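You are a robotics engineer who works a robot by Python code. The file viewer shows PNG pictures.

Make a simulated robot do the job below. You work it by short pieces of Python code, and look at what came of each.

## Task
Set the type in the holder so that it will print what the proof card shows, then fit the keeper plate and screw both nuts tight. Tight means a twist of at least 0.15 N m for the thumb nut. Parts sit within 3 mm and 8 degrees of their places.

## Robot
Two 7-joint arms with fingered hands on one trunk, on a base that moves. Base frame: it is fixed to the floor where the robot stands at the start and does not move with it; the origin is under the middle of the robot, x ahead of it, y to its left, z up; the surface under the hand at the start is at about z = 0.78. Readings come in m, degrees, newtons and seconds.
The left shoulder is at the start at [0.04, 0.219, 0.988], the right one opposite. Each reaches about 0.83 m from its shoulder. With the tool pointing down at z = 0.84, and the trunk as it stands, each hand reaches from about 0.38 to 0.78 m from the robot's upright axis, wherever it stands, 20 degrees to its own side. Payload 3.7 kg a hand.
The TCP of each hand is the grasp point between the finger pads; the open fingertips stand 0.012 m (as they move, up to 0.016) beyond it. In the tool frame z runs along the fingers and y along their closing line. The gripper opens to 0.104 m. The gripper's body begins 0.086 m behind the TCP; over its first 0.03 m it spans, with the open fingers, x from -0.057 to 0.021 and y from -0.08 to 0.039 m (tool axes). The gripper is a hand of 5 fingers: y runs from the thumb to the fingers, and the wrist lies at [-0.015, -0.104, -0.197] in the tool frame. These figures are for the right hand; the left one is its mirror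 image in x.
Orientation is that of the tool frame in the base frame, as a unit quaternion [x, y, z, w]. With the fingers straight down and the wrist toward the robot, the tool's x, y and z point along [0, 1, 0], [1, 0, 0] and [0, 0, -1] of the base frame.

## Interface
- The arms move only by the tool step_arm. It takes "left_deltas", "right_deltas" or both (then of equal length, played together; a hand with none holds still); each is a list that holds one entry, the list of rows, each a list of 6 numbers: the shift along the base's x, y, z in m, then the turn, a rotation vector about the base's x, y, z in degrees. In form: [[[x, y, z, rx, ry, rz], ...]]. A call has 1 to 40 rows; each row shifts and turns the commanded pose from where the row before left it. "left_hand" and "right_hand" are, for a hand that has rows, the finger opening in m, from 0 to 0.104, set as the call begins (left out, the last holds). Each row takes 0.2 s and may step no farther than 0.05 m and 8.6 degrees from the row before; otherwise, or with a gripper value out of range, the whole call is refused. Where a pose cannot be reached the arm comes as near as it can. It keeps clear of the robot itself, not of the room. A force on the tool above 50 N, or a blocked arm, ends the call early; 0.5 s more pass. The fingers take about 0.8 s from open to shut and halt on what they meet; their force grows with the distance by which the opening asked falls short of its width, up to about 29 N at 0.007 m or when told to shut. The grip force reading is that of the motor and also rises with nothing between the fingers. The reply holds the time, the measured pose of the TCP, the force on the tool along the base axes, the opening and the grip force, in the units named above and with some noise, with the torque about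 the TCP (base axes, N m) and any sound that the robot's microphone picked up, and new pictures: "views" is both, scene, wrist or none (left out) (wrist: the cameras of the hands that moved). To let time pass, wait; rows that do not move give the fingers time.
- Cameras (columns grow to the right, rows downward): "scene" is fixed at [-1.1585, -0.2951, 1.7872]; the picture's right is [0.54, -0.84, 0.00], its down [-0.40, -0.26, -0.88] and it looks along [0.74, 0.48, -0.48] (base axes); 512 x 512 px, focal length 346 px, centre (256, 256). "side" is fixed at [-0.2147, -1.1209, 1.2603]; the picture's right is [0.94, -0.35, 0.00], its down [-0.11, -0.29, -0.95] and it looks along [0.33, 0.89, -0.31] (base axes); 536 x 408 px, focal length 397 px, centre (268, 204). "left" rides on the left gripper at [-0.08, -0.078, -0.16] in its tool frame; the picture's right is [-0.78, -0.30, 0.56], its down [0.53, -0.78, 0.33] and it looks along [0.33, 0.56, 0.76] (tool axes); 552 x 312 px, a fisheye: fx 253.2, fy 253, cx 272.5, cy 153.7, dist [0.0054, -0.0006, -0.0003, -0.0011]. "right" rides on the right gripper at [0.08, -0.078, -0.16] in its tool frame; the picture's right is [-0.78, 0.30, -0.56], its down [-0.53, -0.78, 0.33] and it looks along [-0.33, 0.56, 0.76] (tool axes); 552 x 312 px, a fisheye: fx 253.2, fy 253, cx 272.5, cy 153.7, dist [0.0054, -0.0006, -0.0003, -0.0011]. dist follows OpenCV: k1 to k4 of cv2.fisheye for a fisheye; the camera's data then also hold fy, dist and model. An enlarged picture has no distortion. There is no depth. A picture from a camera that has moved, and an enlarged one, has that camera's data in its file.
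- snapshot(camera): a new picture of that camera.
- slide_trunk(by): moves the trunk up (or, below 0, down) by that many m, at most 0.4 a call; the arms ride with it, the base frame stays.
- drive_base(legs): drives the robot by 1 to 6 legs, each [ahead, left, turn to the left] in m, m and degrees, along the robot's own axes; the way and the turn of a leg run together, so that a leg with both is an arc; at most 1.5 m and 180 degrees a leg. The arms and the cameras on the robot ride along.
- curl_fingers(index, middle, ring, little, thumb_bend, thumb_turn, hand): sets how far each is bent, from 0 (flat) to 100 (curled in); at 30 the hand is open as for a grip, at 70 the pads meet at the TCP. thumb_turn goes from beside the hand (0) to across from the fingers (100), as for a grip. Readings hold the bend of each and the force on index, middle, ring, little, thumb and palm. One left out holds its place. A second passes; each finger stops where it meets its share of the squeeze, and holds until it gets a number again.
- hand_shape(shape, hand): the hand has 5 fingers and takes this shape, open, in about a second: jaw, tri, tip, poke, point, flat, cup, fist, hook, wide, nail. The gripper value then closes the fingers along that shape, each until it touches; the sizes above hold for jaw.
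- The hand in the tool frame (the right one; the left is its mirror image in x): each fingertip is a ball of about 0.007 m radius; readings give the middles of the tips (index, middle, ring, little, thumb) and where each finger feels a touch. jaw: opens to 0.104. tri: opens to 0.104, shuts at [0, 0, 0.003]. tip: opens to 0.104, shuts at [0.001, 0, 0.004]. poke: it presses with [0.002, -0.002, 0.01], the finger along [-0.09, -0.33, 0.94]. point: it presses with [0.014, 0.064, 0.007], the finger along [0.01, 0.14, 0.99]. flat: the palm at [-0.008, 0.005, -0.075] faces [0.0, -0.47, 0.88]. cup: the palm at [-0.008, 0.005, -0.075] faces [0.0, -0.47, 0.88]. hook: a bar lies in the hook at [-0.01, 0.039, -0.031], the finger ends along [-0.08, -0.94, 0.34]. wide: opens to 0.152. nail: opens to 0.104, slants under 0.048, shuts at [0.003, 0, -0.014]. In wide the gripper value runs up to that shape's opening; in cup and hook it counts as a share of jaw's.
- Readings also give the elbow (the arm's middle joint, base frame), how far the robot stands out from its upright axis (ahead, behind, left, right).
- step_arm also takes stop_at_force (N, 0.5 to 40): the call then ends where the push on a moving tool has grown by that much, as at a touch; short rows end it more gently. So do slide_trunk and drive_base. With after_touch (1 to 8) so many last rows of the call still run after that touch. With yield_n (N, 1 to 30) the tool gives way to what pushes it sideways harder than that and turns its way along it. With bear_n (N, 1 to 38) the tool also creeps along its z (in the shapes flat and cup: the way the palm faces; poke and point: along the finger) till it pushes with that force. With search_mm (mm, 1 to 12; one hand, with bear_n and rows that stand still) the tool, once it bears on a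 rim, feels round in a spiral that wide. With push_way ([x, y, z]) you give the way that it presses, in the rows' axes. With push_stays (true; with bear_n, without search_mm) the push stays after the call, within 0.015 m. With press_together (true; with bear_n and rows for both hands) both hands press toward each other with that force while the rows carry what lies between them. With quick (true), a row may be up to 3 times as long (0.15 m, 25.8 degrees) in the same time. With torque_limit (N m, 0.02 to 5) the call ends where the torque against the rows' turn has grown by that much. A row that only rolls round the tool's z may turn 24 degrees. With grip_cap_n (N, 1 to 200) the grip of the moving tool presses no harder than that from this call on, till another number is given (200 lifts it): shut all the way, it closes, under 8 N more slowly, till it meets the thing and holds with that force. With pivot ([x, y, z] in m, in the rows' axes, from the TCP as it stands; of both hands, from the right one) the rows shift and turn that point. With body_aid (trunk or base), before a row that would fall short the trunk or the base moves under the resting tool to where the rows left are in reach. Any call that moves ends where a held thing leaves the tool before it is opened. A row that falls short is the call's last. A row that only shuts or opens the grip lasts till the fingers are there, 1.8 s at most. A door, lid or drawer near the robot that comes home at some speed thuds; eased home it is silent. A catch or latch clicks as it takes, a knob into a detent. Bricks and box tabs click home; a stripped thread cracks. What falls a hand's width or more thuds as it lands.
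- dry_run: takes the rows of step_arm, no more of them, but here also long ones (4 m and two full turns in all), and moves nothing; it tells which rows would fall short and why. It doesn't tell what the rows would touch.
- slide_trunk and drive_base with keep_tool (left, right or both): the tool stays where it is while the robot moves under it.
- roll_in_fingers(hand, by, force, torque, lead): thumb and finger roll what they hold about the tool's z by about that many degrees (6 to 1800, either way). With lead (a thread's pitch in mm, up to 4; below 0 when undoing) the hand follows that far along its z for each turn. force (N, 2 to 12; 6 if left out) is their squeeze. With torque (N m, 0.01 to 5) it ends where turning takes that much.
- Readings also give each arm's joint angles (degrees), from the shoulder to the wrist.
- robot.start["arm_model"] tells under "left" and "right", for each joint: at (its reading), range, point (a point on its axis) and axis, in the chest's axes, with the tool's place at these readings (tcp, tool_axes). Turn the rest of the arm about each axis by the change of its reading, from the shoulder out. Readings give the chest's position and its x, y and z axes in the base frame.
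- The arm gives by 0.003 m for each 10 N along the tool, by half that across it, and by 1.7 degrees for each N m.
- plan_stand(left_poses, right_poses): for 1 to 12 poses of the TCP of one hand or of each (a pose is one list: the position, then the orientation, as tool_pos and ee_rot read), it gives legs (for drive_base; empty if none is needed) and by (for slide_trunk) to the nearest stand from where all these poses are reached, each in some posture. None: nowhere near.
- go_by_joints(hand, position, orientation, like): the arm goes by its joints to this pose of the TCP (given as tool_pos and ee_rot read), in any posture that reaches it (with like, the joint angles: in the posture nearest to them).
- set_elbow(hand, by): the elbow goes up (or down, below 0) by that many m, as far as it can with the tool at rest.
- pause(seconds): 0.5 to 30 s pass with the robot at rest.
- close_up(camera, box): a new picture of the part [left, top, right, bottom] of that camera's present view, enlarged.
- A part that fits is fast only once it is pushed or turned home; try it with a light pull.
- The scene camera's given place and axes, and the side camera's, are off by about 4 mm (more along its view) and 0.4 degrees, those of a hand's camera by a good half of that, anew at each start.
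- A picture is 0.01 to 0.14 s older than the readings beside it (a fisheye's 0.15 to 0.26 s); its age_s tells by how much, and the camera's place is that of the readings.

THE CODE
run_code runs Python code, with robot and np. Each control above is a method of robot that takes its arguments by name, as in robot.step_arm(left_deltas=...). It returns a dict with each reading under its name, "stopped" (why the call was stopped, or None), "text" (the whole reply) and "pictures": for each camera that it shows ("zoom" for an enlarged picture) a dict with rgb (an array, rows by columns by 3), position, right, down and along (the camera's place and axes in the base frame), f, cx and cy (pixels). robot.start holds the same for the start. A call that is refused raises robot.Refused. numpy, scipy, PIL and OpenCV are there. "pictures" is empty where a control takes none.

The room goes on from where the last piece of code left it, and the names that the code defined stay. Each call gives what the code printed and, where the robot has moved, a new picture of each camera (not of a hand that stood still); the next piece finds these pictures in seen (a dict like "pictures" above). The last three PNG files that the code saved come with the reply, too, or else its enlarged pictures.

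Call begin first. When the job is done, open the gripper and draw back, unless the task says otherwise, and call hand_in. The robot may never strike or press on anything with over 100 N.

Request:
begin()

```text
The code runs in /workdir/runs/start0.
t: 0.0
left_tool_pos: [0.4233, 0.202, 1.0016]
left_ee_rot: [0.707, 0.707, -0.001, -0.001]
left_contact_force: [0.3, -0.6, 0.0]
left_torque: [-0.02, 0.02, 0.01]
left_gripper_width: 0.1035
left_grasp_force: 0.1
left_shape: jaw
left_bend: [30.0, 30.0, 30.0, 30.0, 30.0, 97.0]
left_finger forces: [0.0, 0.1, 0.0, 0.1, 0.0, 0.0]
left_fingertips: [[-0.0063, 0.0582, 0.0028], [0.0109, 0.0591, 0.0043], [0.0279, 0.0594, 0.0002], [0.0429, 0.0569, -0.0188], [0.0003, -0.0585, 0.0022]]
left_joint angles: [99.4, 49.7, -55.4, 117.7, 79.8, -109.1, 61.0]
left_elbow: [0.2534, 0.4477, 1.0349]
right_tool_pos: [0.5297, -0.2203, 0.9922]
right_ee_rot: [0.707, 0.707, -0.001, -0.001]
right_contact_force: [0.4, -0.1, 0.1]
right_torque: [-0.02, -0.01, -0.01]
right_gripper_width: 0.1034
right_grasp_force: 0.1
right_shape: jaw
right_bend: [30.0, 30.0, 30.0, 30.0, 30.0, 97.0]
right_finger forces: [0.0, 0.1, 0.0, 0.1, 0.0, 0.1]
right_fingertips: [[0.0063, 0.0583, 0.0032], [-0.0111, 0.0593, 0.0042], [-0.0278, 0.0589, -0.0008], [-0.0436, 0.0566, -0.0189], [-0.0004, -0.0593, 0.0018]]
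right_joint angles: [110.2, 47.7, -79.2, 97.0, -101.4, 89.6, -131.8]
right_elbow: [0.2548, -0.4431, 1.0687]
trunk travel left (down, up): [-0.225, 0.246]
robot x, y, heading: [-0.0003, -0.0019, 0.1]
stands out: [0.606, 0.428, 0.525, 0.512]
chest position: [0.001, 0.0001, 0.9881]
chest axes: [[1.0, 0.0, -0.0014], [0.0, 1.0, 0.0], [0.0014, 0.0, 1.0]]
at 0 s; pictures: scene, right, left, side
```

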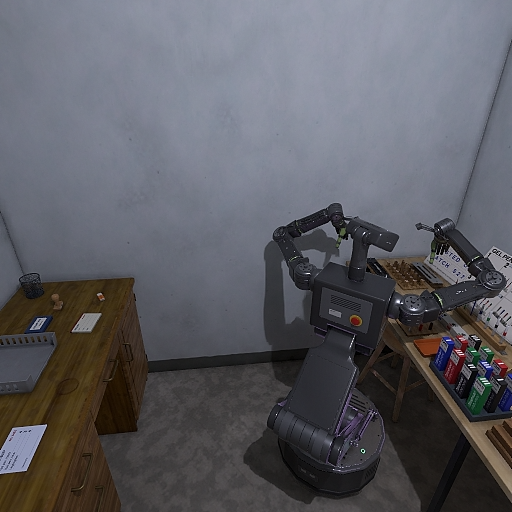

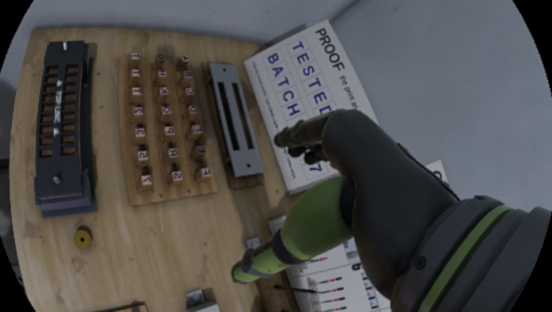

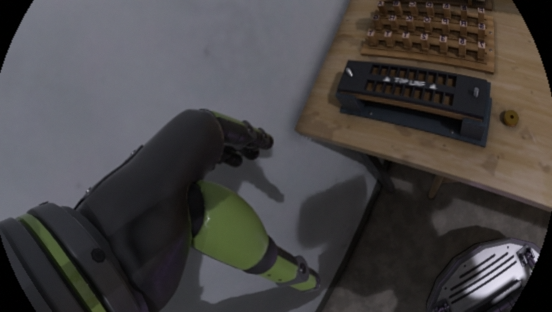

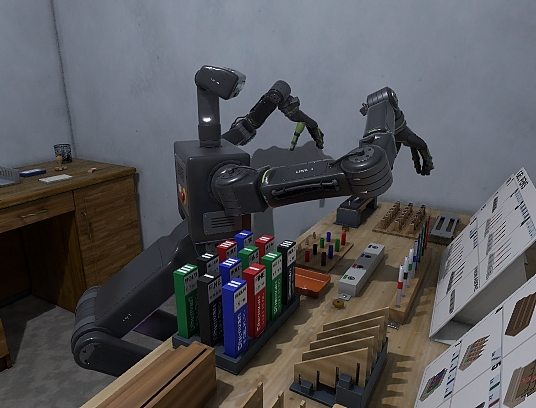

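```python
import numpy as np, cv2, json
from PIL import Image
print(robot.start.keys())
for k,v in robot.start['pictures'].items():
    print(k,{a:(b if a!='rgb' else b.shape) for a,b in v.items()})
print(robot.start['arm_model'])
def save(p,name): Image.fromarray(p['rgb']).save(name)
z1=robot.close_up(camera='right',box=[20,20,160,270])['pictures']['zoom']; save(z1,'a.png')
print({a:(b if a!='rgb' else b.shape) for a,b in z1.items()})
z2=robot.close_up(camera='right',box=[100,30,280,220])['pictures']['zoom']; save(z2,'b.png')
z3=robot.close_up(camera='right',box=[230,10,420,200])['pictures']['zoom']; save(z3,'c.png')
```

```text
dict_keys(['stopped', 'text', 't', 'left_tool_pos', 'left_ee_rot', 'left_contact_force', 'left_torque', 'left_gripper_width', 'left_grasp_force', 'left_shape', 'left_bend', 'left_finger forces', 'left_fingertips', 'left_joint angles', 'left_elbow', 'right_tool_pos', 'right_ee_rot', 'right_contact_force', 'right_torque', 'right_gripper_width', 'right_grasp_force', 'right_shape', 'right_bend', 'right_finger forces', 'right_fingertips', 'right_joint angles', 'right_elbow', 'trunk travel left (down, up)', 'robot x, y, heading', 'stands out', 'chest position', 'chest axes', 'pictures', 'arm_model'])
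scene {'position': array([-1.1585, -0.2951,  1.7872]), 'right': array([ 0.5448, -0.8386,  0.    ]), 'down': array([-0.4002, -0.26  , -0.8788]), 'along': array([ 0.7369,  0.4787, -0.4772]), 'f': 346.4, 'cx': 256.0, 'cy': 256.0, 'age_s': 0.049, 'rgb': (512, 512, 3)}
right {'position': array([ 0.4517, -0.1396,  1.1538]), 'right': array([ 0.2971, -0.7765,  0.5556]), 'down': array([-0.7761, -0.5354, -0.3333]), 'along': array([ 0.5563, -0.3323, -0.7617]), 'f': 253.2, 'cx': 272.5, 'cy': 153.7, 'fy': 253.0, 'dist': array([ 0.0054, -0.0006, -0.0003, -0.0011]), 'model': 'fisheye', 'age_s': 0.219, 'rgb': (312, 552, 3)}
left {'position': array([0.3471, 0.1217, 1.1615]), 'right': array([-0.2967, -0.777 , -0.5552]), 'down': array([-0.7771,  0.5344, -0.3326]), 'along': array([ 0.5551,  0.3327, -0.7623]), 'f': 253.2, 'cx': 272.5, 'cy': 153.7, 'fy': 253.0, 'dist': array([ 0.0054, -0.0006, -0.0003, -0.0011]), 'model': 'fisheye', 'age_s': 0.235, 'rgb': (312, 552, 3)}
side {'position': array([-0.2147, -1.1209,  1.2603]), 'right': array([ 0.9377, -0.3474,  0.    ]), 'down': array([-0.109 , -0.2942, -0.9495]), 'along': array([ 0.3298,  0.8904, -0.3138]), 'f': 397.4, 'cx': 268.0, 'cy': 204.0, 'age_s': 0.044, 'rgb': (408, 536, 3)}
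{'left': {'at': [99.37, 49.69, -55.38, 117.71, 79.83, -109.08, 60.98], 'range': [[-66.0, 170.0], [-23.0, 147.0], [-147.0, 147.0], [2.0, 144.0], [-164.0, 164.0], [-115.0, 115.0], [-172.0, 172.0]], 'point': [[0.0386, 0.1507, 0.0006], [0.0386, 0.2192, 0.0006], [0.0994, 0.2917, 0.0107], [0.2516, 0.4504, 0.0476], [0.2836, 0.3816, 0.1061], [0.3171, 0.2172, 0.2132], [0.3503, 0.2171, 0.1693]], 'axis': [[0.0, -1.0, 0.0], [-0.1642, 0.0, 0.9864], [-0.6381, -0.7626, -0.1062], [0.5625, -0.3676, -0.7406], [-0.1687, 0.8259, -0.538], [-0.6974, -0.4857, -0.527], [-0.6032, 0.0007, 0.7976]], 'slides': [False, False, False, False, False, False, False], 'tcp': [0.4219, 0.202, 0.0161], 'tool_axes': [[-0.0001, 1.0, -0.0009], [1.0, 0.0001, 0.0017], [0.0017, -0.0009, -1.0]]}, 'right': {'at': [110.18, 47.72, -79.18, 96.98, -101.37, 89.59, -131.77], 'range': [[-66.0, 170.0], [-23.0, 147.0], [-147.0, 147.0], [2.0, 144.0], [-164.0, 164.0], [-115.0, 115.0], [-172.0, 172.0]], 'point': [[0.0386, -0.1506, 0.0006], [0.0386, -0.2191, 0.0006], [0.0987, -0.2895, 0.0228], [0.2512, -0.4406, 0.0831], [0.3154, -0.3838, 0.1259], [0.422, -0.2353, 0.2048], [0.4552, -0.2353, 0.1609]], 'axis': [[0.0, -1.0, 0.0], [0.3463, 0.0, -0.9381], [0.6311, -0.7399, 0.233], [-0.4704, -0.1262, 0.8734], [0.5355, 0.7459, 0.3962], [-0.5949, 0.6661, -0.4499], [0.6032, 0.0001, -0.7976]], 'slides': [False, False, False, False, False, False, False], 'tcp': [0.5268, -0.2203, 0.0077], 'tool_axes': [[-0.0001, 1.0, 0.0], [1.0, 0.0001, 0.0018], [0.0018, 0.0, -1.0]]}}
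{'position': array([ 0.4517, -0.1396,  1.1538]), 'right': array([ 0.2971, -0.7765,  0.5556]), 'down': array([-0.7761, -0.5354, -0.3333]), 'along': array([ 0.5563, -0.3323, -0.7617]), 'f': 186.7, 'cx': 400.2, 'cy': 400.2, 'age_s': 0.219, 'rgb': (552, 552, 3)}
at 0 s; pictures: a.png, b.png, c.png
```

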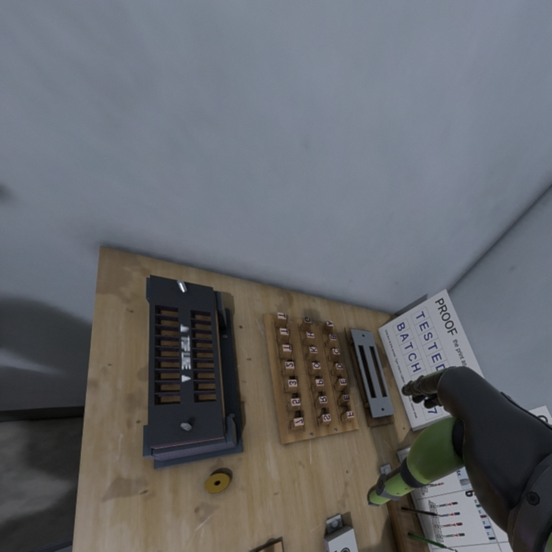

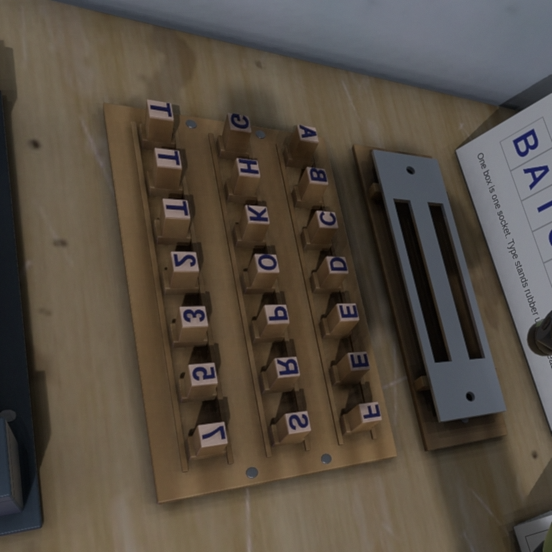

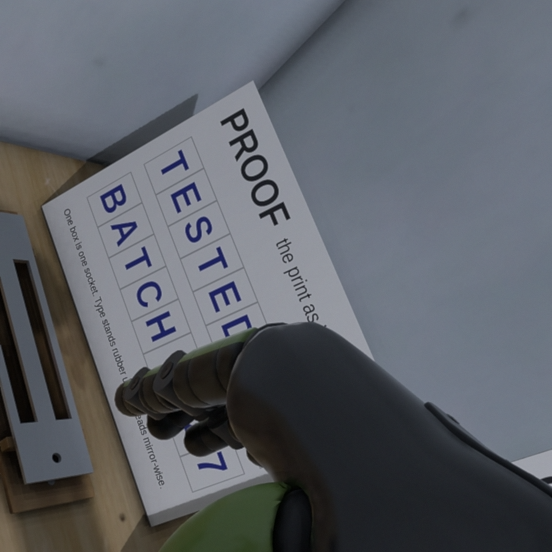

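```python
z1=robot.close_up(camera='scene',box=[360,225,480,345])['pictures']['zoom']; save(z1,'a.png')
z2=robot.close_up(camera='left',box=[325,0,535,170])['pictures']['zoom']; save(z2,'b.png')
z3=robot.close_up(camera='side',box=[320,160,500,340])['pictures']['zoom']; save(z3,'c.png')
for z in (z1,z2,z3): print({a:(b if a!='rgb' else b.shape) for a,b in z.items()})
```

```text
{'position': array([-1.1585, -0.2951,  1.7872]), 'right': array([ 0.5448, -0.8386,  0.    ]), 'down': array([-0.4002, -0.26  , -0.8788]), 'along': array([ 0.7369,  0.4787, -0.4772]), 'f': 1478.1, 'cx': -443.7, 'cy': 132.3, 'age_s': 0.049, 'rgb': (512, 512, 3)}
{'position': array([0.3471, 0.1217, 1.1615]), 'right': array([-0.2967, -0.777 , -0.5552]), 'down': array([-0.7771,  0.5344, -0.3326]), 'along': array([ 0.5551,  0.3327, -0.7623]), 'f': 245.4, 'cx': 25.5, 'cy': 526.1, 'age_s': 0.235, 'rgb': (552, 552, 3)}
{'position': array([-0.2147, -1.1209,  1.2603]), 'right': array([ 0.9377, -0.3474,  0.    ]), 'down': array([-0.109 , -0.2942, -0.9495]), 'along': array([ 0.3298,  0.8904, -0.3138]), 'f': 900.8, 'cx': -53.9, 'cy': 99.7, 'age_s': 0.044, 'rgb': (408, 536, 3)}
at 0 s; pictures: a.png, b.png, c.png
```

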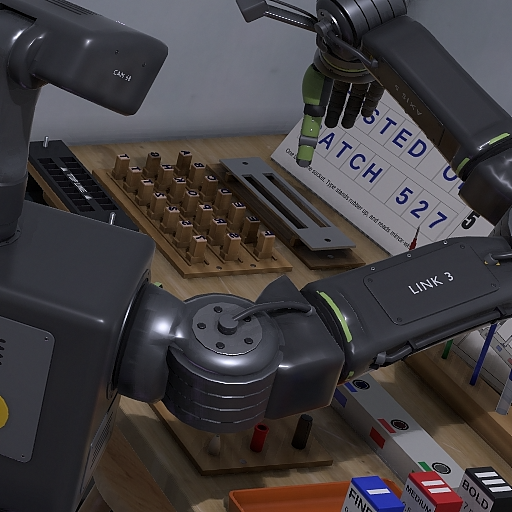

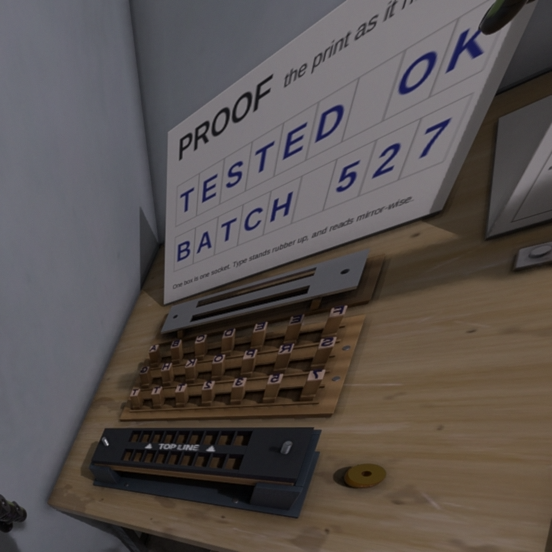

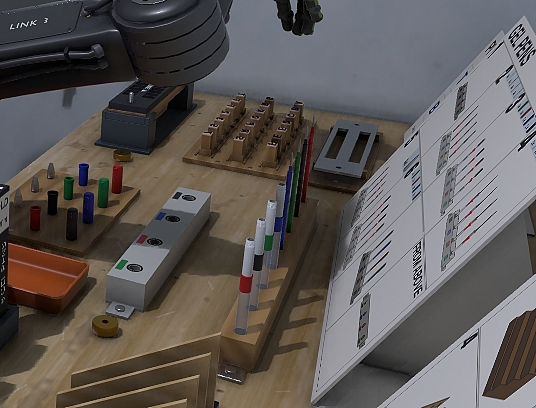

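```python
from scipy.spatial.transform import Rotation as Rot
def ray(p,u,v):
    x=(u-p['cx'])/p['f']; y=(v-p['cy'])/p.get('fy',p['f'])
    if p.get('model')=='fisheye':
        td=np.hypot(x,y); k=p['dist']; th=td
        for _ in range(10):
            th=td/(1+k[0]*th**2+k[1]*th**4+k[2]*th**6+k[3]*th**8)
        s=np.sin(th)/max(td,1e-9); d=np.array([x*s,y*s,np.cos(th)])
    else:
        d=np.array([x,y,1.]); d/=np.linalg.norm(d)
    return np.array(p['position']), d[0]*np.array(p['right'])+d[1]*np.array(p['down'])+d[2]*np.array(p['along'])
def proj(p,P):
    P=np.atleast_2d(P); q=(P-np.array(p['position']))@np.array([p['right'],p['down'],p['along']]).T
    if p.get('model')=='fisheye':
        r=np.hypot(q[:,0],q[:,1]); th=np.arctan2(r,q[:,2]); k=p['dist']
        td=th*(1+k[0]*th**2+k[1]*th**4+k[2]*th**6+k[3]*th**8)
        x=q[:,0]/np.maximum(r,1e-9)*td; y=q[:,1]/np.maximum(r,1e-9)*td
    else:
        x=q[:,0]/q[:,2]; y=q[:,1]/q[:,2]
    return np.stack([p['f']*x+p['cx'],p.get('fy',p['f'])*y+p['cy']],1)
def onz(p,u,v,z):
    o,d=ray(p,u,v); return o+d*(z-o[2])/d[2]
def tri(obs):
    A=np.zeros((3,3));b=np.zeros(3);rs=[]
    for p,u,v in obs:
        o,d=ray(p,u,v); M=np.eye(3)-np.outer(d,d); A+=M;b+=M@o; rs.append((o,M))
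    X=np.linalg.solve(A,b)
    return X,[round(float(np.linalg.norm(M@(X-o))),4) for o,M in rs]
np.set_printoptions(precision=4,suppress=True)
S=robot.start['pictures']; R0=S['right'];L0=S['left']
print('stud +y',tri([(R0,65,46),(L0,349,72)]))
print('stud -y',tri([(R0,57,180),(L0,476,91)]))
print('nut',tri([(R0,84,238),(L0,510,117)]))
print('table corner',tri([(R0,33,28),(L0,296,130)]))
print('type 7',tri([(R0,146,180),(L0,482,45)]))
for n,uv in dict(plate1=(224,70),plate2=(248,166),cardbl=(245,61),cardbr=(290,194),tray1=(120,57),tray2=(132,206),tray3=(217,192)).items(): print(n,onz(R0,*uv,0.79))
print('nut2',onz(z3,105,325,0.785), 'nut1', onz(z3,122,155,0.785))
def ortho(p,x0,x1,y0,y1,z,res=0.0003):
    xs=np.arange(x1,x0,-res); ys=np.arange(y1,y0,-res)
    X,Y=np.meshgrid(xs,ys,indexing='ij')
    uv=proj(p,np.stack([X.ravel(),Y.ravel(),np.full(X.size,z)],1)).astype(np.float32)
    return cv2.remap(p['rgb'],uv[:,0].reshape(X.shape),uv[:,1].reshape(X.shape),cv2.INTER_CUBIC)
Image.fromarray(ortho(R0,0.25,0.85,-0.4,0.35,0.78,0.001)).save('a.png')
```

```text
stud +y (array([0.62  , 0.0834, 0.8529]), [0.001, 0.001])
stud -y (array([ 0.4715, -0.0418,  0.856 ]), [0.0029, 0.0029])
nut (array([ 0.4313, -0.0939,  0.7886]), [0.004, 0.004])
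table corner (array([0.6453, 0.2256, 0.7813]), [0.0052, 0.0052])
type 7 (array([ 0.5389, -0.1314,  0.8261]), [0.0036, 0.0036])
plate1 [ 0.8197 -0.1347  0.79  ]
plate2 [ 0.6658 -0.2634  0.79  ]
cardbl [ 0.8805 -0.1592  0.79  ]
cardbr [ 0.6635 -0.361   0.79  ]
tray1 [0.7028 0.0331 0.79  ]
tray2 [ 0.5091 -0.1302  0.79  ]
tray3 [ 0.5949 -0.2331  0.79  ]
nut2 [ 0.1888 -0.4695  0.785 ] nut1 [ 0.4319 -0.0932  0.785 ]
at 0 s; pictures: a.png
```

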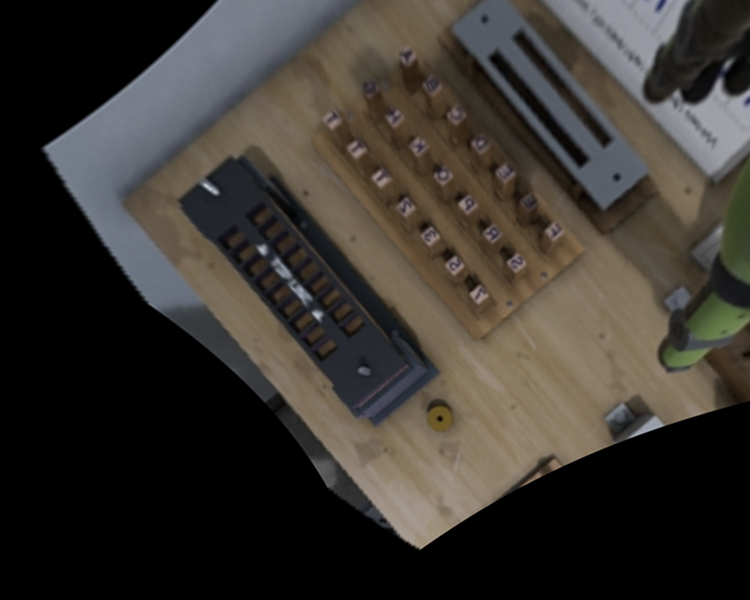

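```python
import time
sc=S['scene']
ang=np.radians(-50); U=np.array([np.cos(ang),np.sin(ang),0]);V=np.array([-np.sin(ang),np.cos(ang),0]);Z=np.array([0,0,1.])
def uvz(P): P=np.asarray(P); return np.array([P@U,P@V,P@Z]).T
def xyz(u,v,z): return u*U+v*V+z*Z
for uv in [(150,372),(265,361),(135,431),(100,433),(122,512),(398,420),(375,388),(432,510)]:
    P=onz(sc,*uv,0); print(uv,P,uvz(P))
z1=robot.close_up(camera='left',box=[330,50,420,140])['pictures']['zoom']; save(z1,'a.png')
z2=robot.close_up(camera='left',box=[440,60,530,150])['pictures']['zoom']; save(z2,'b.png')
z3=robot.close_up(camera='side',box=[330,190,420,260])['pictures']['zoom']; save(z3,'c.png')
```

```text
(150, 372) [-0.1481  1.2066  0.    ] [-1.0195  0.6622  0.    ]
(265, 361) [0.3551 0.6137 0.    ] [-0.2418  0.6665  0.    ]
(135, 431) [-0.4903  0.9471  0.    ] [-1.0407  0.2332  0.    ]
(100, 433) [-0.6046  1.1009  0.    ] [-1.232   0.2445  0.    ]
(122, 512) [-0.793  0.674  0.   ] [-1.0261 -0.1742  0.    ]
(398, 420) [ 0.3836 -0.2714  0.    ] [0.4545 0.1194 0.    ]
(375, 388) [ 0.5395 -0.0936 -0.    ] [ 0.4185  0.3531 -0.    ]
(432, 510) [-0.0108 -0.515   0.    ] [ 0.3876 -0.3393  0.    ]
at 0 s; pictures: a.png, b.png, c.png
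```

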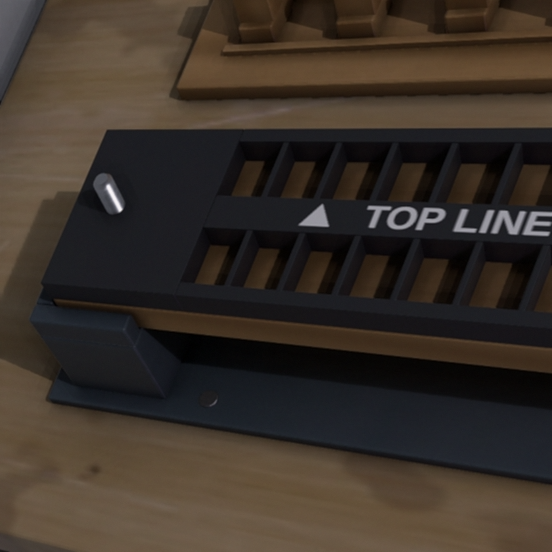

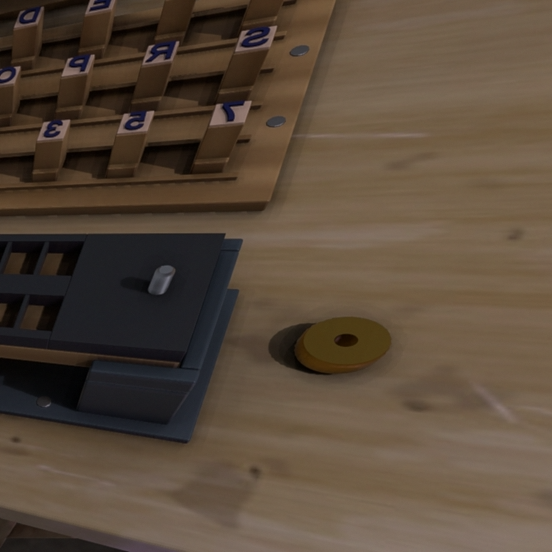

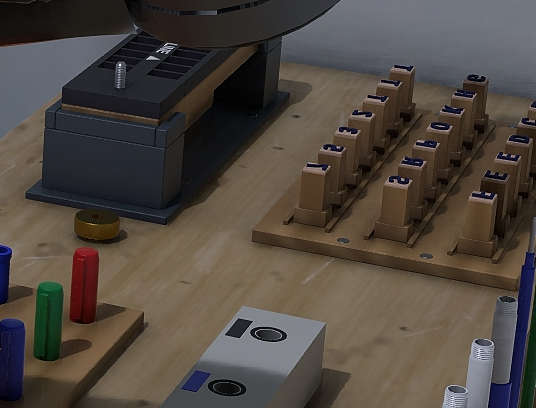

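```python
last=robot.start
def show(r,h=None):
    global last
    last=r
    print('t',r['t'],'stopped',r['stopped'])
    for s in ([h] if h else ['left','right']):
        if s+'_tool_pos' in r:
            print(s,'uvz',uvz(r[s+'_tool_pos']),'q',r[s+'_ee_rot'],'F',uvz(r[s+'_contact_force']),'w',r[s+'_gripper_width'],'g',r[s+'_grasp_force'],'elbow',uvz(r[s+'_elbow']),'J',r[s+'_joint angles'])
r=robot.slide_trunk(by=0.1); show(r)
r=robot.drive_base(legs=[[-0.04,0.045,0],[0,0,-50]]); show(r); print(r['text'])
```

```text
t 1.8 stopped None
left uvz [0.1181 0.4557 1.1003] q [0.707, 0.707, -0.001, -0.001] F [0.413  0.9589 0.5   ] w 0.1035 g 0.0 elbow [-0.1822  0.4838  1.1322] J [99.7, 49.5, -55.4, 117.5, 80.0, -109.3, 61.0]
right uvz [0.51   0.264  1.0917] q [0.707, 0.707, -0.001, -0.001] F [0.2818 0.0247 0.    ] w 0.1034 g 0.1 elbow [ 0.5001 -0.0883  1.1685] J [110.4, 47.6, -79.1, 96.6, -101.2, 89.8, -132.0]
t 4.9 stopped None
left uvz [0.3706 0.1876 1.1018] q [0.944, 0.33, -0.001, -0.001] F [ 0.2175 -0.052   0.    ] w 0.1035 g 0.0 elbow [0.2045 0.4402 1.1335] J [99.8, 49.4, -55.3, 117.3, 80.1, -109.4, 60.9]
right uvz [ 0.464  -0.2378  1.0926] q [0.944, 0.331, 0.001, 0.0] F [ 0.074  -0.8453 -0.2   ] w 0.1036 g 0.1 elbow [ 0.1815 -0.4512  1.1707] J [110.5, 47.6, -79.0, 96.6, -101.1, 89.9, -132.0]
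t: 4.9
left_tool_pos: [0.3819, -0.1633, 1.1018]
left_ee_rot: [0.944, 0.33, -0.001, -0.001]
left_contact_force: [0.1, -0.2, 0.0]
left_torque: [-0.01, 0.0, -0.03]
left_gripper_width: 0.1035
left_grasp_force: 0.0
left_shape: jaw
left_bend: [30.0, 30.0, 30.0, 30.0, 30.0, 97.0]
left_finger forces: [0.0, 0.1, 0.0, 0.1, 0.1, 0.0]
left_fingertips: [[-0.0063, 0.0582, 0.0028], [0.0109, 0.0591, 0.0043], [0.0279, 0.0594, 0.0002], [0.0429, 0.0569, -0.0188], [0.0003, -0.0585, 0.0022]]
left_joint angles: [99.8, 49.4, -55.3, 117.3, 80.1, -109.4, 60.9]
left_elbow: [0.4687, 0.1263, 1.1335]
right_tool_pos: [0.1161, -0.5083, 1.0926]
right_ee_rot: [0.944, 0.331, 0.001, 0.0]
right_contact_force: [-0.6, -0.6, -0.2]
right_torque: [0.02, 0.01, 0.0]
right_gripper_width: 0.1036
right_grasp_force: 0.1
right_shape: jaw
right_bend: [30.0, 30.0, 30.0, 30.0, 30.0, 97.0]
right_finger forces: [0.0, 0.0, 0.0, 0.0, 0.0, 0.0]
right_fingertips: [[0.0063, 0.0583, 0.0032], [-0.0111, 0.0593, 0.0042], [-0.0278, 0.0589, -0.0008], [-0.0436, 0.0566, -0.0189], [-0.0004, -0.0593, 0.0018]]
right_joint angles: [110.5, 47.6, -79.0, 96.6, -101.1, 89.9, -132.0]
right_elbow: [-0.229, -0.4291, 1.1707]
trunk travel left (down, up): [-0.322, 0.149]
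robot x, y, heading: [-0.038, 0.0437, -51.4]
stands out: [0.606, 0.388, 0.524, 0.512]
chest position: [-0.0403, 0.0409, 1.0839]
chest axes: [[0.6238, -0.7816, -0.0017], [0.7816, 0.6238, 0.0005], [0.0007, -0.0016, 1.0]]
at 5 s; pictures: scene, right, left, side
```

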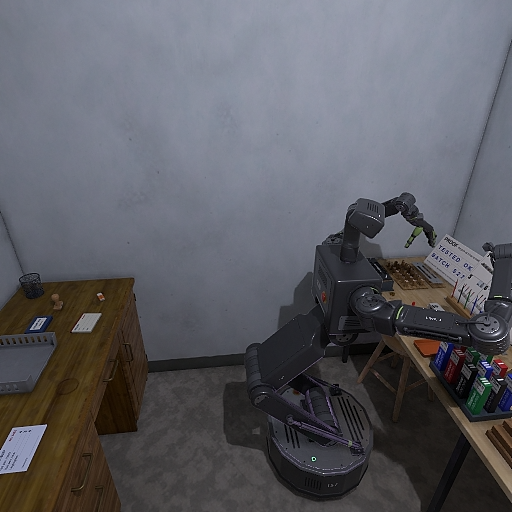

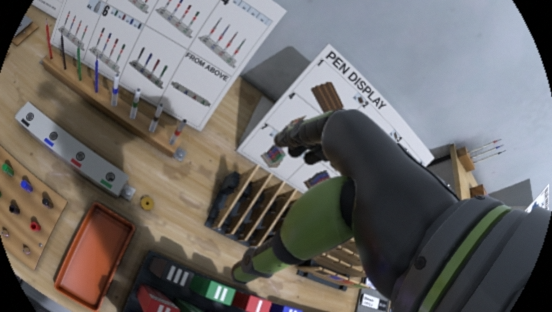

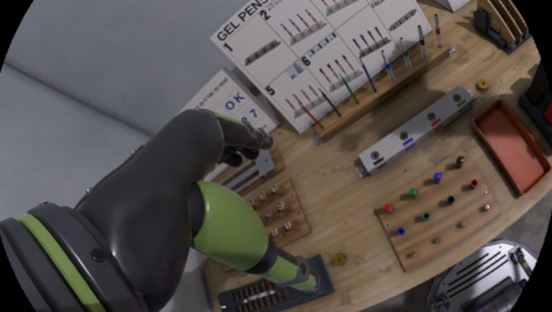

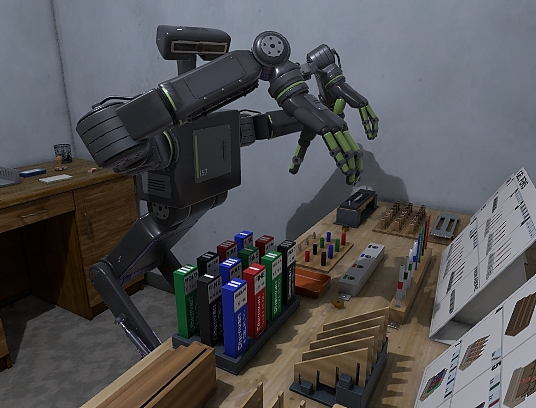

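```python
Rd=np.array([V,U,-Z]).T
def Rt(yaw=0,pitch=0,roll=0):
    # yaw about Z; pitch about V (positive: fingers swing toward robot); roll about U
    return Rot.from_rotvec(Z*np.radians(yaw)).as_matrix()@Rot.from_rotvec(V*np.radians(pitch)).as_matrix()@Rot.from_rotvec(U*np.radians(roll)).as_matrix()@Rd
def pose(h,r=None):
    r=r or last
    return np.array(r[h+'_tool_pos']),Rot.from_quat(r[h+'_ee_rot']).as_matrix()
def rows_to(P0,R0_,P1,R1,step=0.03,astep=6):
    d=P1-P0; rv=np.degrees(Rot.from_matrix(R1@R0_.T).as_rotvec())
    n=int(max(1,np.ceil(np.linalg.norm(d)/step),np.ceil(np.linalg.norm(rv)/astep)))
    return [list(map(float,np.r_[d/n,rv/n]))]*n
def step(h,rows,grip=None,**kw):
    global last
    a={h+'_deltas':[rows]}
    if grip is not None: a[h+'_hand']=float(grip)
    r=robot.step_arm(**a,**kw); last={**last,**r}
    if r['stopped']: print('STOPPED:',r['stopped'])
    return r
def move(h,p,R=None,step_=0.03,astep=6,**kw):
    P0,R0_=pose(h); R=R0_ if R is None else R
    rows=rows_to(P0,R0_,xyz(*p),R,step_,astep)
    while len(rows)>40:
        step(h,rows[:40],**kw); rows=rows[40:]
    return step(h,rows,**kw)
def dry(h,p,R):
    P0,R0_=pose(h)
    return robot.dry_run(**{h+'_deltas':[rows_to(P0,R0_,xyz(*p),R,0.05,8)]})['text']
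def upd(r):
    global last
    last={**last,**r}; return r
ZR=[0,0,0,0,0,0]
for sh in ['tip','nail','tri']:
    r=upd(robot.hand_shape(shape=sh,hand='left'))
    for w in [0.05,0.03,0.02,0.012,0.0]:
        r=step('left',[ZR]*3,grip=w)
        print(sh,w,r['left_gripper_width'],r['left_bend'],r['left_fingertips'],r['left_tool_pos'])
```

```text
tip 0.05 0.0485 [50.0, 93.0, 95.0, 96.0, 52.0, 100.0] [[0.0002, 0.0323, 0.0037], [0.0092, -0.0038, -0.0475], [0.0251, -0.0067, -0.0564], [0.0362, -0.0087, -0.0624], [0.0003, -0.0331, 0.0028]] [0.383, -0.1614, 1.1022]
tip 0.03 0.0264 [58.0, 93.0, 95.0, 96.0, 59.0, 100.0] [[-0.0005, 0.0222, 0.004], [0.0092, -0.0038, -0.0475], [0.0246, -0.0067, -0.0547], [0.0362, -0.0087, -0.0624], [0.0005, -0.0215, 0.0033]] [0.383, -0.1614, 1.1022]
tip 0.02 0.0186 [62.0, 93.0, 95.0, 96.0, 63.0, 100.0] [[-0.0009, 0.0173, 0.0039], [0.0092, -0.0038, -0.0475], [0.0246, -0.0067, -0.0547], [0.0363, -0.0086, -0.0618], [0.0001, -0.0185, 0.0028]] [0.383, -0.1614, 1.1022]
tip 0.012 0.0099 [65.0, 93.0, 95.0, 96.0, 67.0, 100.0] [[-0.0011, 0.0125, 0.0042], [0.0092, -0.0038, -0.0475], [0.0246, -0.0067, -0.0547], [0.0363, -0.0086, -0.0618], [-0.0005, -0.0142, 0.0034]] [0.383, -0.1614, 1.1022]
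tip 0.0 0.0 [71.0, 97.0, 99.0, 100.0, 70.0, 100.0] [[-0.0019, 0.0027, 0.0039], [0.0092, -0.0038, -0.0535], [0.0249, -0.0067, -0.0615], [0.0362, -0.0071, -0.0681], [0.0044, -0.0005, 0.0012]] [0.383, -0.1614, 1.1022]
nail 0.05 0.0502 [58.0, 93.0, 95.0, 96.0, 38.0, 100.0] [[-0.0011, 0.0318, -0.0125], [0.0095, -0.0041, -0.0474], [0.0247, -0.0073, -0.0558], [0.0358, -0.0083, -0.0614], [-0.0012, -0.0331, -0.013]] [0.383, -0.1614, 1.1022]
nail 0.03 0.0305 [70.0, 93.0, 95.0, 96.0, 50.0, 100.0] [[-0.0024, 0.0229, -0.0139], [0.0095, -0.0041, -0.0474], [0.0248, -0.0064, -0.055], [0.0359, -0.0076, -0.0612], [-0.0018, -0.0234, -0.0154]] [0.383, -0.1614, 1.1022]
nail 0.02 0.0198 [72.0, 93.0, 95.0, 96.0, 50.0, 100.0] [[-0.0025, 0.0183, -0.0144], [0.0095, -0.0041, -0.0474], [0.0248, -0.0064, -0.055], [0.0361, -0.0076, -0.0615], [-0.0019, -0.0179, -0.0147]] [0.383, -0.1614, 1.1022]
nail 0.012 0.0125 [74.0, 93.0, 95.0, 96.0, 50.0, 100.0] [[-0.0033, 0.0131, -0.0145], [0.0095, -0.0041, -0.0474], [0.0248, -0.0064, -0.055], [0.0375, -0.0082, -0.0608], [-0.0019, -0.0135, -0.0149]] [0.383, -0.1614, 1.1022]
nail 0.0 0.0001 [77.0, 95.0, 97.0, 99.0, 51.0, 100.0] [[-0.0053, 0.0022, -0.0137], [0.0086, -0.004, -0.0507], [0.0246, -0.008, -0.0596], [0.0361, -0.008, -0.0641], [-0.0022, -0.0063, -0.0165]] [0.383, -0.1614, 1.1022]
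tri 0.05 0.0487 [51.0, 51.0, 95.0, 96.0, 51.0, 100.0] [[-0.0082, 0.0321, 0.0032], [0.0096, 0.0318, 0.004], [0.0251, -0.0066, -0.0554], [0.0362, -0.0076, -0.0614], [-0.0002, -0.0327, 0.0031]] [0.383, -0.1614, 1.1022]
tri 0.03 0.0286 [58.0, 59.0, 95.0, 96.0, 59.0, 100.0] [[-0.0092, 0.0221, 0.0041], [0.0094, 0.0228, 0.0036], [0.0249, -0.007, -0.0558], [0.0364, -0.0078, -0.0614], [0.0004, -0.0232, 0.003]] [0.383, -0.1614, 1.1022]
tri 0.02 0.0191 [63.0, 63.0, 95.0, 96.0, 63.0, 100.0] [[-0.0095, 0.0162, 0.0035], [0.0088, 0.0175, 0.0041], [0.0247, -0.007, -0.0551], [0.0364, -0.0078, -0.0614], [-0.0002, -0.0183, 0.0032]] [0.383, -0.1614, 1.1022]
tri 0.012 0.0112 [65.0, 65.0, 95.0, 96.0, 66.0, 100.0] [[-0.009, 0.0128, 0.0041], [0.0093, 0.0134, 0.0039], [0.0247, -0.007, -0.0551], [0.0362, -0.0078, -0.0609], [-0.001, -0.0134, 0.0033]] [0.383, -0.1614, 1.1022]
tri 0.0 0.0002 [71.0, 72.0, 99.0, 100.0, 75.0, 100.0] [[-0.0095, 0.001, 0.0027], [0.009, 0.0014, 0.002], [0.0247, -0.0071, -0.0619], [0.0359, -0.0082, -0.0677], [0.0005, -0.0003, 0.0002]] [0.383, -0.1614, 1.1022]
at 30 s; pictures: scene, left, side
```

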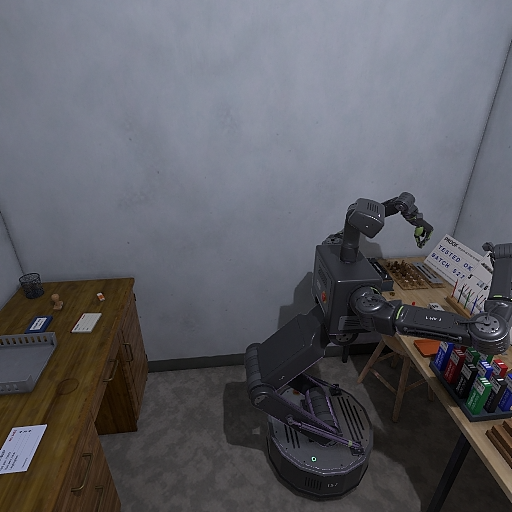

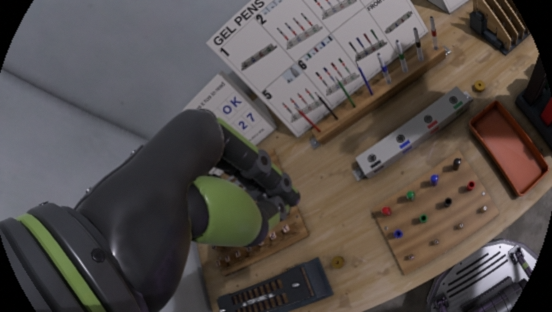

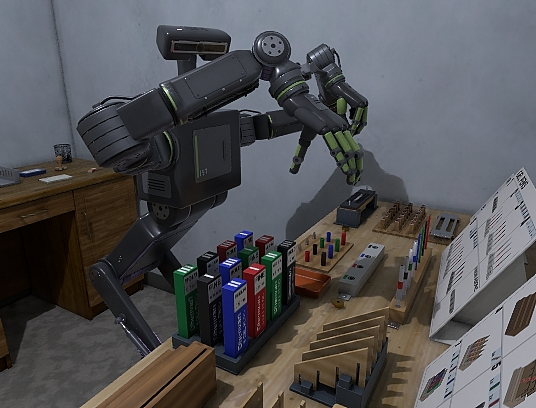

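```python
r=upd(robot.hand_shape(shape='tip',hand='left'))
r=step('left',[ZR]*2,grip=0.03)
for p in [(0.32,0.34,0.87),(0.32,0.53,0.87),(0.56,0.5,0.82),(0.56,0.27,0.82),(0.64,0.34,0.80),(0.35,0.27,0.79),(0.40,0.50,0.97)]:
    print(p,dry('left',p,Rd))
```

```text
(0.32, 0.34, 0.87) every row is in reach
left fingertips at the last pose, as now bent (base frame): [[0.478, -0.043, 0.866], [0.468, -0.018, 0.917], [0.479, -0.005, 0.926], [0.486, 0.003, 0.932], [0.449, -0.009, 0.867]]
(0.32, 0.53, 0.87) every row is in reach
left fingertips at the last pose, as now bent (base frame): [[0.623, 0.078, 0.866], [0.613, 0.104, 0.917], [0.624, 0.116, 0.926], [0.631, 0.125, 0.932], [0.594, 0.113, 0.867]]
(0.56, 0.5, 0.82) every row is in reach
left fingertips at the last pose, as now bent (base frame): [[0.755, -0.124, 0.817], [0.745, -0.099, 0.868], [0.755, -0.086, 0.877], [0.762, -0.078, 0.883], [0.726, -0.09, 0.818]]
(0.56, 0.27, 0.82) every row is in reach
left fingertips at the last pose, as now bent (base frame): [[0.579, -0.272, 0.816], [0.569, -0.247, 0.867], [0.579, -0.234, 0.876], [0.586, -0.226, 0.883], [0.55, -0.238, 0.817]]
(0.64, 0.34, 0.8) every row is in reach
left fingertips at the last pose, as now bent (base frame): [[0.684, -0.289, 0.796], [0.674, -0.264, 0.847], [0.684, -0.251, 0.856], [0.691, -0.242, 0.862], [0.655, -0.255, 0.797]]
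(0.35, 0.27, 0.79) every row is in reach
left fingertips at the last pose, as now bent (base frame): [[0.444, -0.112, 0.786], [0.434, -0.086, 0.837], [0.444, -0.074, 0.846], [0.451, -0.065, 0.852], [0.415, -0.077, 0.787]]
(0.4, 0.5, 0.97) every row is in reach
left fingertips at the last pose, as now bent (base frame): [[0.652, -0.002, 0.966], [0.642, 0.024, 1.017], [0.652, 0.036, 1.026], [0.659, 0.045, 1.032], [0.623, 0.032, 0.967]]
at 33 s; pictures: scene, left, side
```

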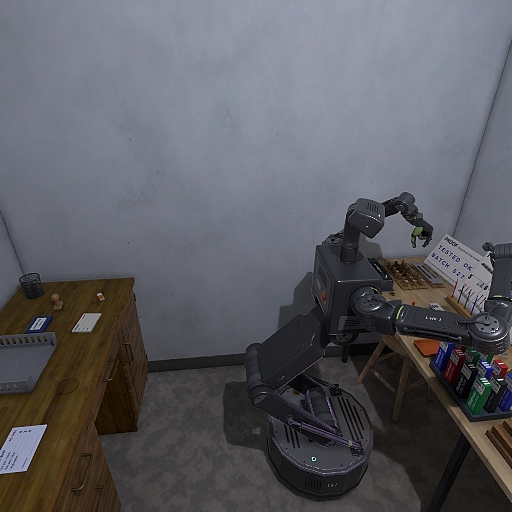

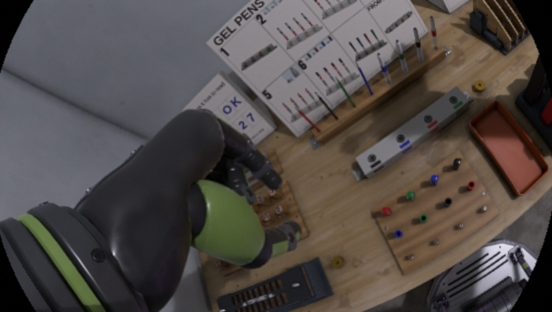

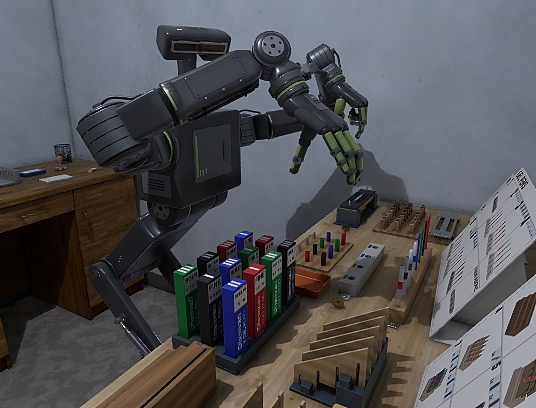

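```python
r=move('left',(0.40,0.48,1.02),Rd); show(r,'left')
r=move('left',(0.40,0.50,0.94),Rd); show(r,'left')
def snap(cam):
    r=robot.snapshot(camera=cam); return r['pictures'][cam]
def zoom(cam,P,half,base=None):
    base=base or snap(cam)
    u,v=proj(base,P)[0]; H,W=base['rgb'].shape[:2]
    box=[int(max(0,u-half)),int(max(0,v-half)),int(min(W,u+half)),int(min(H,v+half))]
    return robot.close_up(camera=cam,box=box)['pictures']['zoom']
def orth(p,u0,u1,v0,v1,z,res=0.0002):
    us=np.arange(u1,u0,-res); vs=np.arange(v1,v0,-res)
    A,B=np.meshgrid(us,vs,indexing='ij')
    P=A.reshape(-1,1)*U+B.reshape(-1,1)*V+z*Z
    uv=proj(p,P).astype(np.float32)
    return cv2.remap(p['rgb'],uv[:,0].reshape(A.shape),uv[:,1].reshape(A.shape),cv2.INTER_CUBIC)
upd(robot.pause(seconds=0.6))
b=snap('left')
print(robot.snapshot(camera='left').keys())
za=zoom('left',xyz(0.335,0.48,0.845),50,b); zb=zoom('left',xyz(0.335,0.385,0.845),50,b)
save(za,'a.png'); save(zb,'b.png')
for z in (za,zb): print({a:(b if a!='rgb' else b.shape) for a,b in z.items()})
```

```text
t 36.8 stopped None
left uvz [0.3988 0.4745 1.0205] q [0.94, 0.342, 0.0, 0.001] F [-0.4843  0.6674  1.1   ] w 0.0295 g 0.2 elbow [0.0296 0.5315 1.0939] J [84.4, 86.8, -59.5, 97.9, 85.2, -78.3, 12.1]
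t 37.9 stopped None
left uvz [0.398  0.5012 0.9383] q [0.94, 0.342, -0.001, -0.001] F [ 0.1682  0.5116 -0.1   ] w 0.0296 g 0.0 elbow [0.0053 0.5322 1.0885] J [75.4, 91.5, -66.0, 97.1, 86.7, -62.6, 8.0]
dict_keys(['stopped', 'text', 'taken', 'pictures'])
{'position': array([0.5284, 0.0254, 1.0987]), 'right': array([-0.7857, -0.2712, -0.556 ]), 'down': array([-0.0912,  0.9397, -0.3297]), 'along': array([ 0.6119, -0.2083, -0.763 ]), 'f': 948.3, 'cx': -156.1, 'cy': -212.8, 'age_s': 0.227, 'rgb': (552, 552, 3)}
{'position': array([0.5284, 0.0254, 1.0987]), 'right': array([-0.7857, -0.2712, -0.556 ]), 'down': array([-0.0912,  0.9397, -0.3297]), 'along': array([ 0.6119, -0.2083, -0.763 ]), 'f': 663.3, 'cx': -368.3, 'cy': 52.7, 'age_s': 0.227, 'rgb': (552, 552, 3)}
at 38 s; pictures: scene, left, side, a.png, b.png
```

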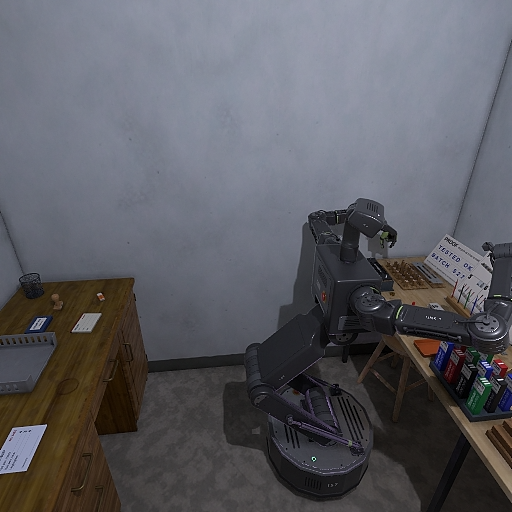

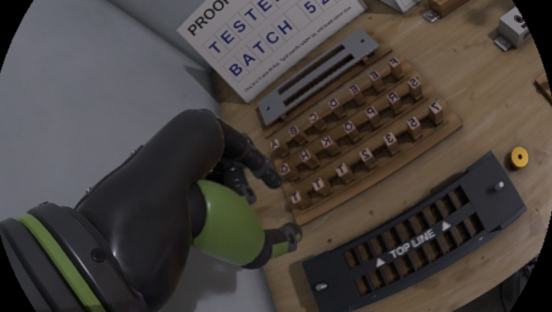

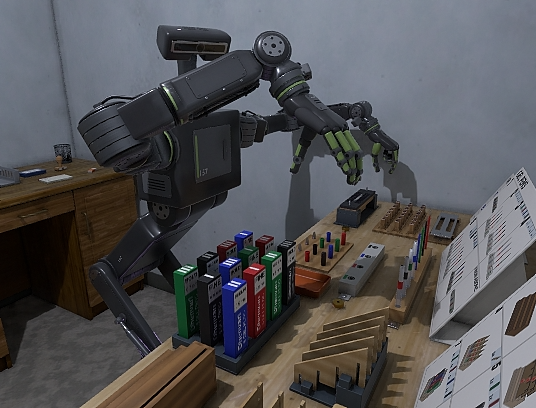

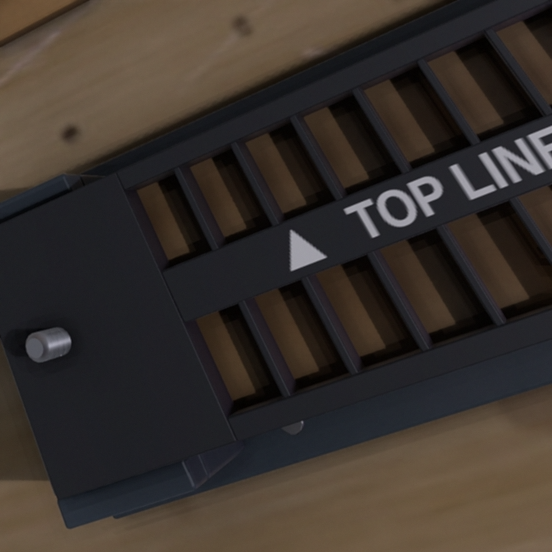

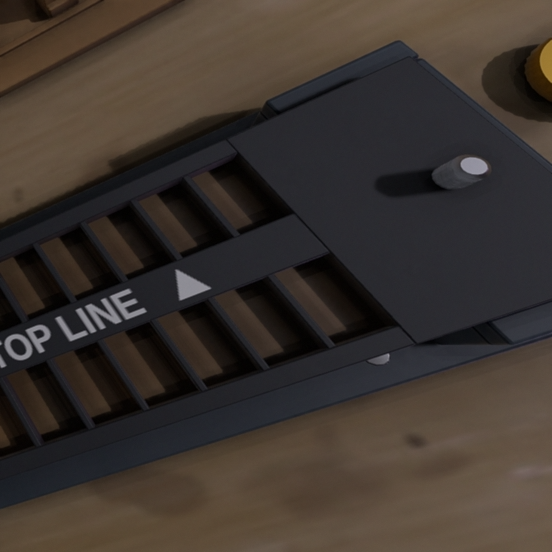

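```python
def capture(cam,regions,size=100):
    base=snap(cam); H,W=base['rgb'].shape[:2]
    pts=[]
    for (u0,u1,v0,v1,z) in regions:
        A,B=np.meshgrid(np.linspace(u0,u1,25),np.linspace(v0,v1,25))
        pts.append(proj(base,A.reshape(-1,1)*U+B.reshape(-1,1)*V+z*Z))
    pts=np.vstack(pts); pts=pts[(pts[:,0]>0)&(pts[:,0]<W)&(pts[:,1]>0)&(pts[:,1]<H)]
    x0,y0=pts.min(0); st=size-10
    cells=sorted(set(map(tuple,((pts-[x0,y0])//st).astype(int))))
    tiles=[]
    for i,j in cells:
        l=int(np.clip(x0+i*st-5,0,W-size)); t=int(np.clip(y0+j*st-5,0,H-size))
        tiles.append(robot.close_up(camera=cam,box=[l,t,l+size,t+size])['pictures']['zoom'])
    return dict(base=base,tiles=tiles,pose=pose(cam) if cam in('left','right') else None)
def sample(view,P,shape):
    out=None;best=None
    for k,p in enumerate([view['base']]+view['tiles']):
        uv=proj(p,P).astype(np.float32); H,W=p['rgb'].shape[:2]
        m=np.minimum(np.minimum(uv[:,0],W-uv[:,0]),np.minimum(uv[:,1],H-uv[:,1])).reshape(shape)
        im=cv2.remap(p['rgb'],(uv[:,0]-0.5).reshape(shape),(uv[:,1]-0.5).reshape(shape),cv2.INTER_CUBIC)
        if k==0: out=im;best=np.zeros(shape)
        else:
            sc_=np.where(m>2,p['f'],0)+np.clip(m,0,20)*50*(m>2)
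            sel=sc_>best; out[sel]=im[sel]; best[sel]=sc_[sel]
    return out
def vortho(view,u0,u1,v0,v1,z,res=0.0002):
    us=u1-res*np.arange(int(round((u1-u0)/res))); vs=v1-res*np.arange(int(round((v1-v0)/res)))
    A,B=np.meshgrid(us,vs,indexing='ij')
    return sample(view,A.reshape(-1,1)*U+B.reshape(-1,1)*V+z*Z,A.shape)
def bright(im,g=0.65): return (255*(im/255.)**g).astype(np.uint8)
HOLD=(0.29,0.38,0.30,0.56,0.845); TRAY=(0.43,0.58,0.25,0.54,0.82); PLATE=(0.59,0.68,0.21,0.48,0.80)
views={}
t0=time.time()
views['A']=capture('left',[HOLD,TRAY,PLATE]); print(len(views['A']['tiles']),time.time()-t0)
Image.fromarray(bright(vortho(views['A'],0.28,0.39,0.29,0.57,0.845))).save('a.png')
r=move('left',(0.56,0.49,0.93),Rd); show(r,'left'); show(upd(robot.pause(seconds=0.6)),'left')
views['D']=capture('left',[HOLD,TRAY,PLATE])
Image.fromarray(bright(vortho(views['D'],0.41,0.60,0.24,0.54,0.826))).save('b.png')
```

```text
12 15.398317575454712
t 40.8 stopped None
left uvz [0.5636 0.494  0.9306] q [0.94, 0.342, 0.0, -0.001] F [-1.0108  0.1955  0.2   ] w 0.0296 g 0.0 elbow [0.1708 0.4704 1.0759] J [82.3, 58.6, -66.1, 56.0, 79.0, -65.0, -3.8]
t 41.4 stopped None
left uvz [0.5631 0.4937 0.9306] q [0.94, 0.342, 0.0, -0.001] F [0.4103 0.1779 1.4   ] w 0.0296 g 0.0 elbow [0.1688 0.47   1.0713] J [82.2, 58.7, -66.1, 56.2, 79.0, -65.0, -3.6]
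at 41 s; pictures: scene, left, side, a.png, b.png
```

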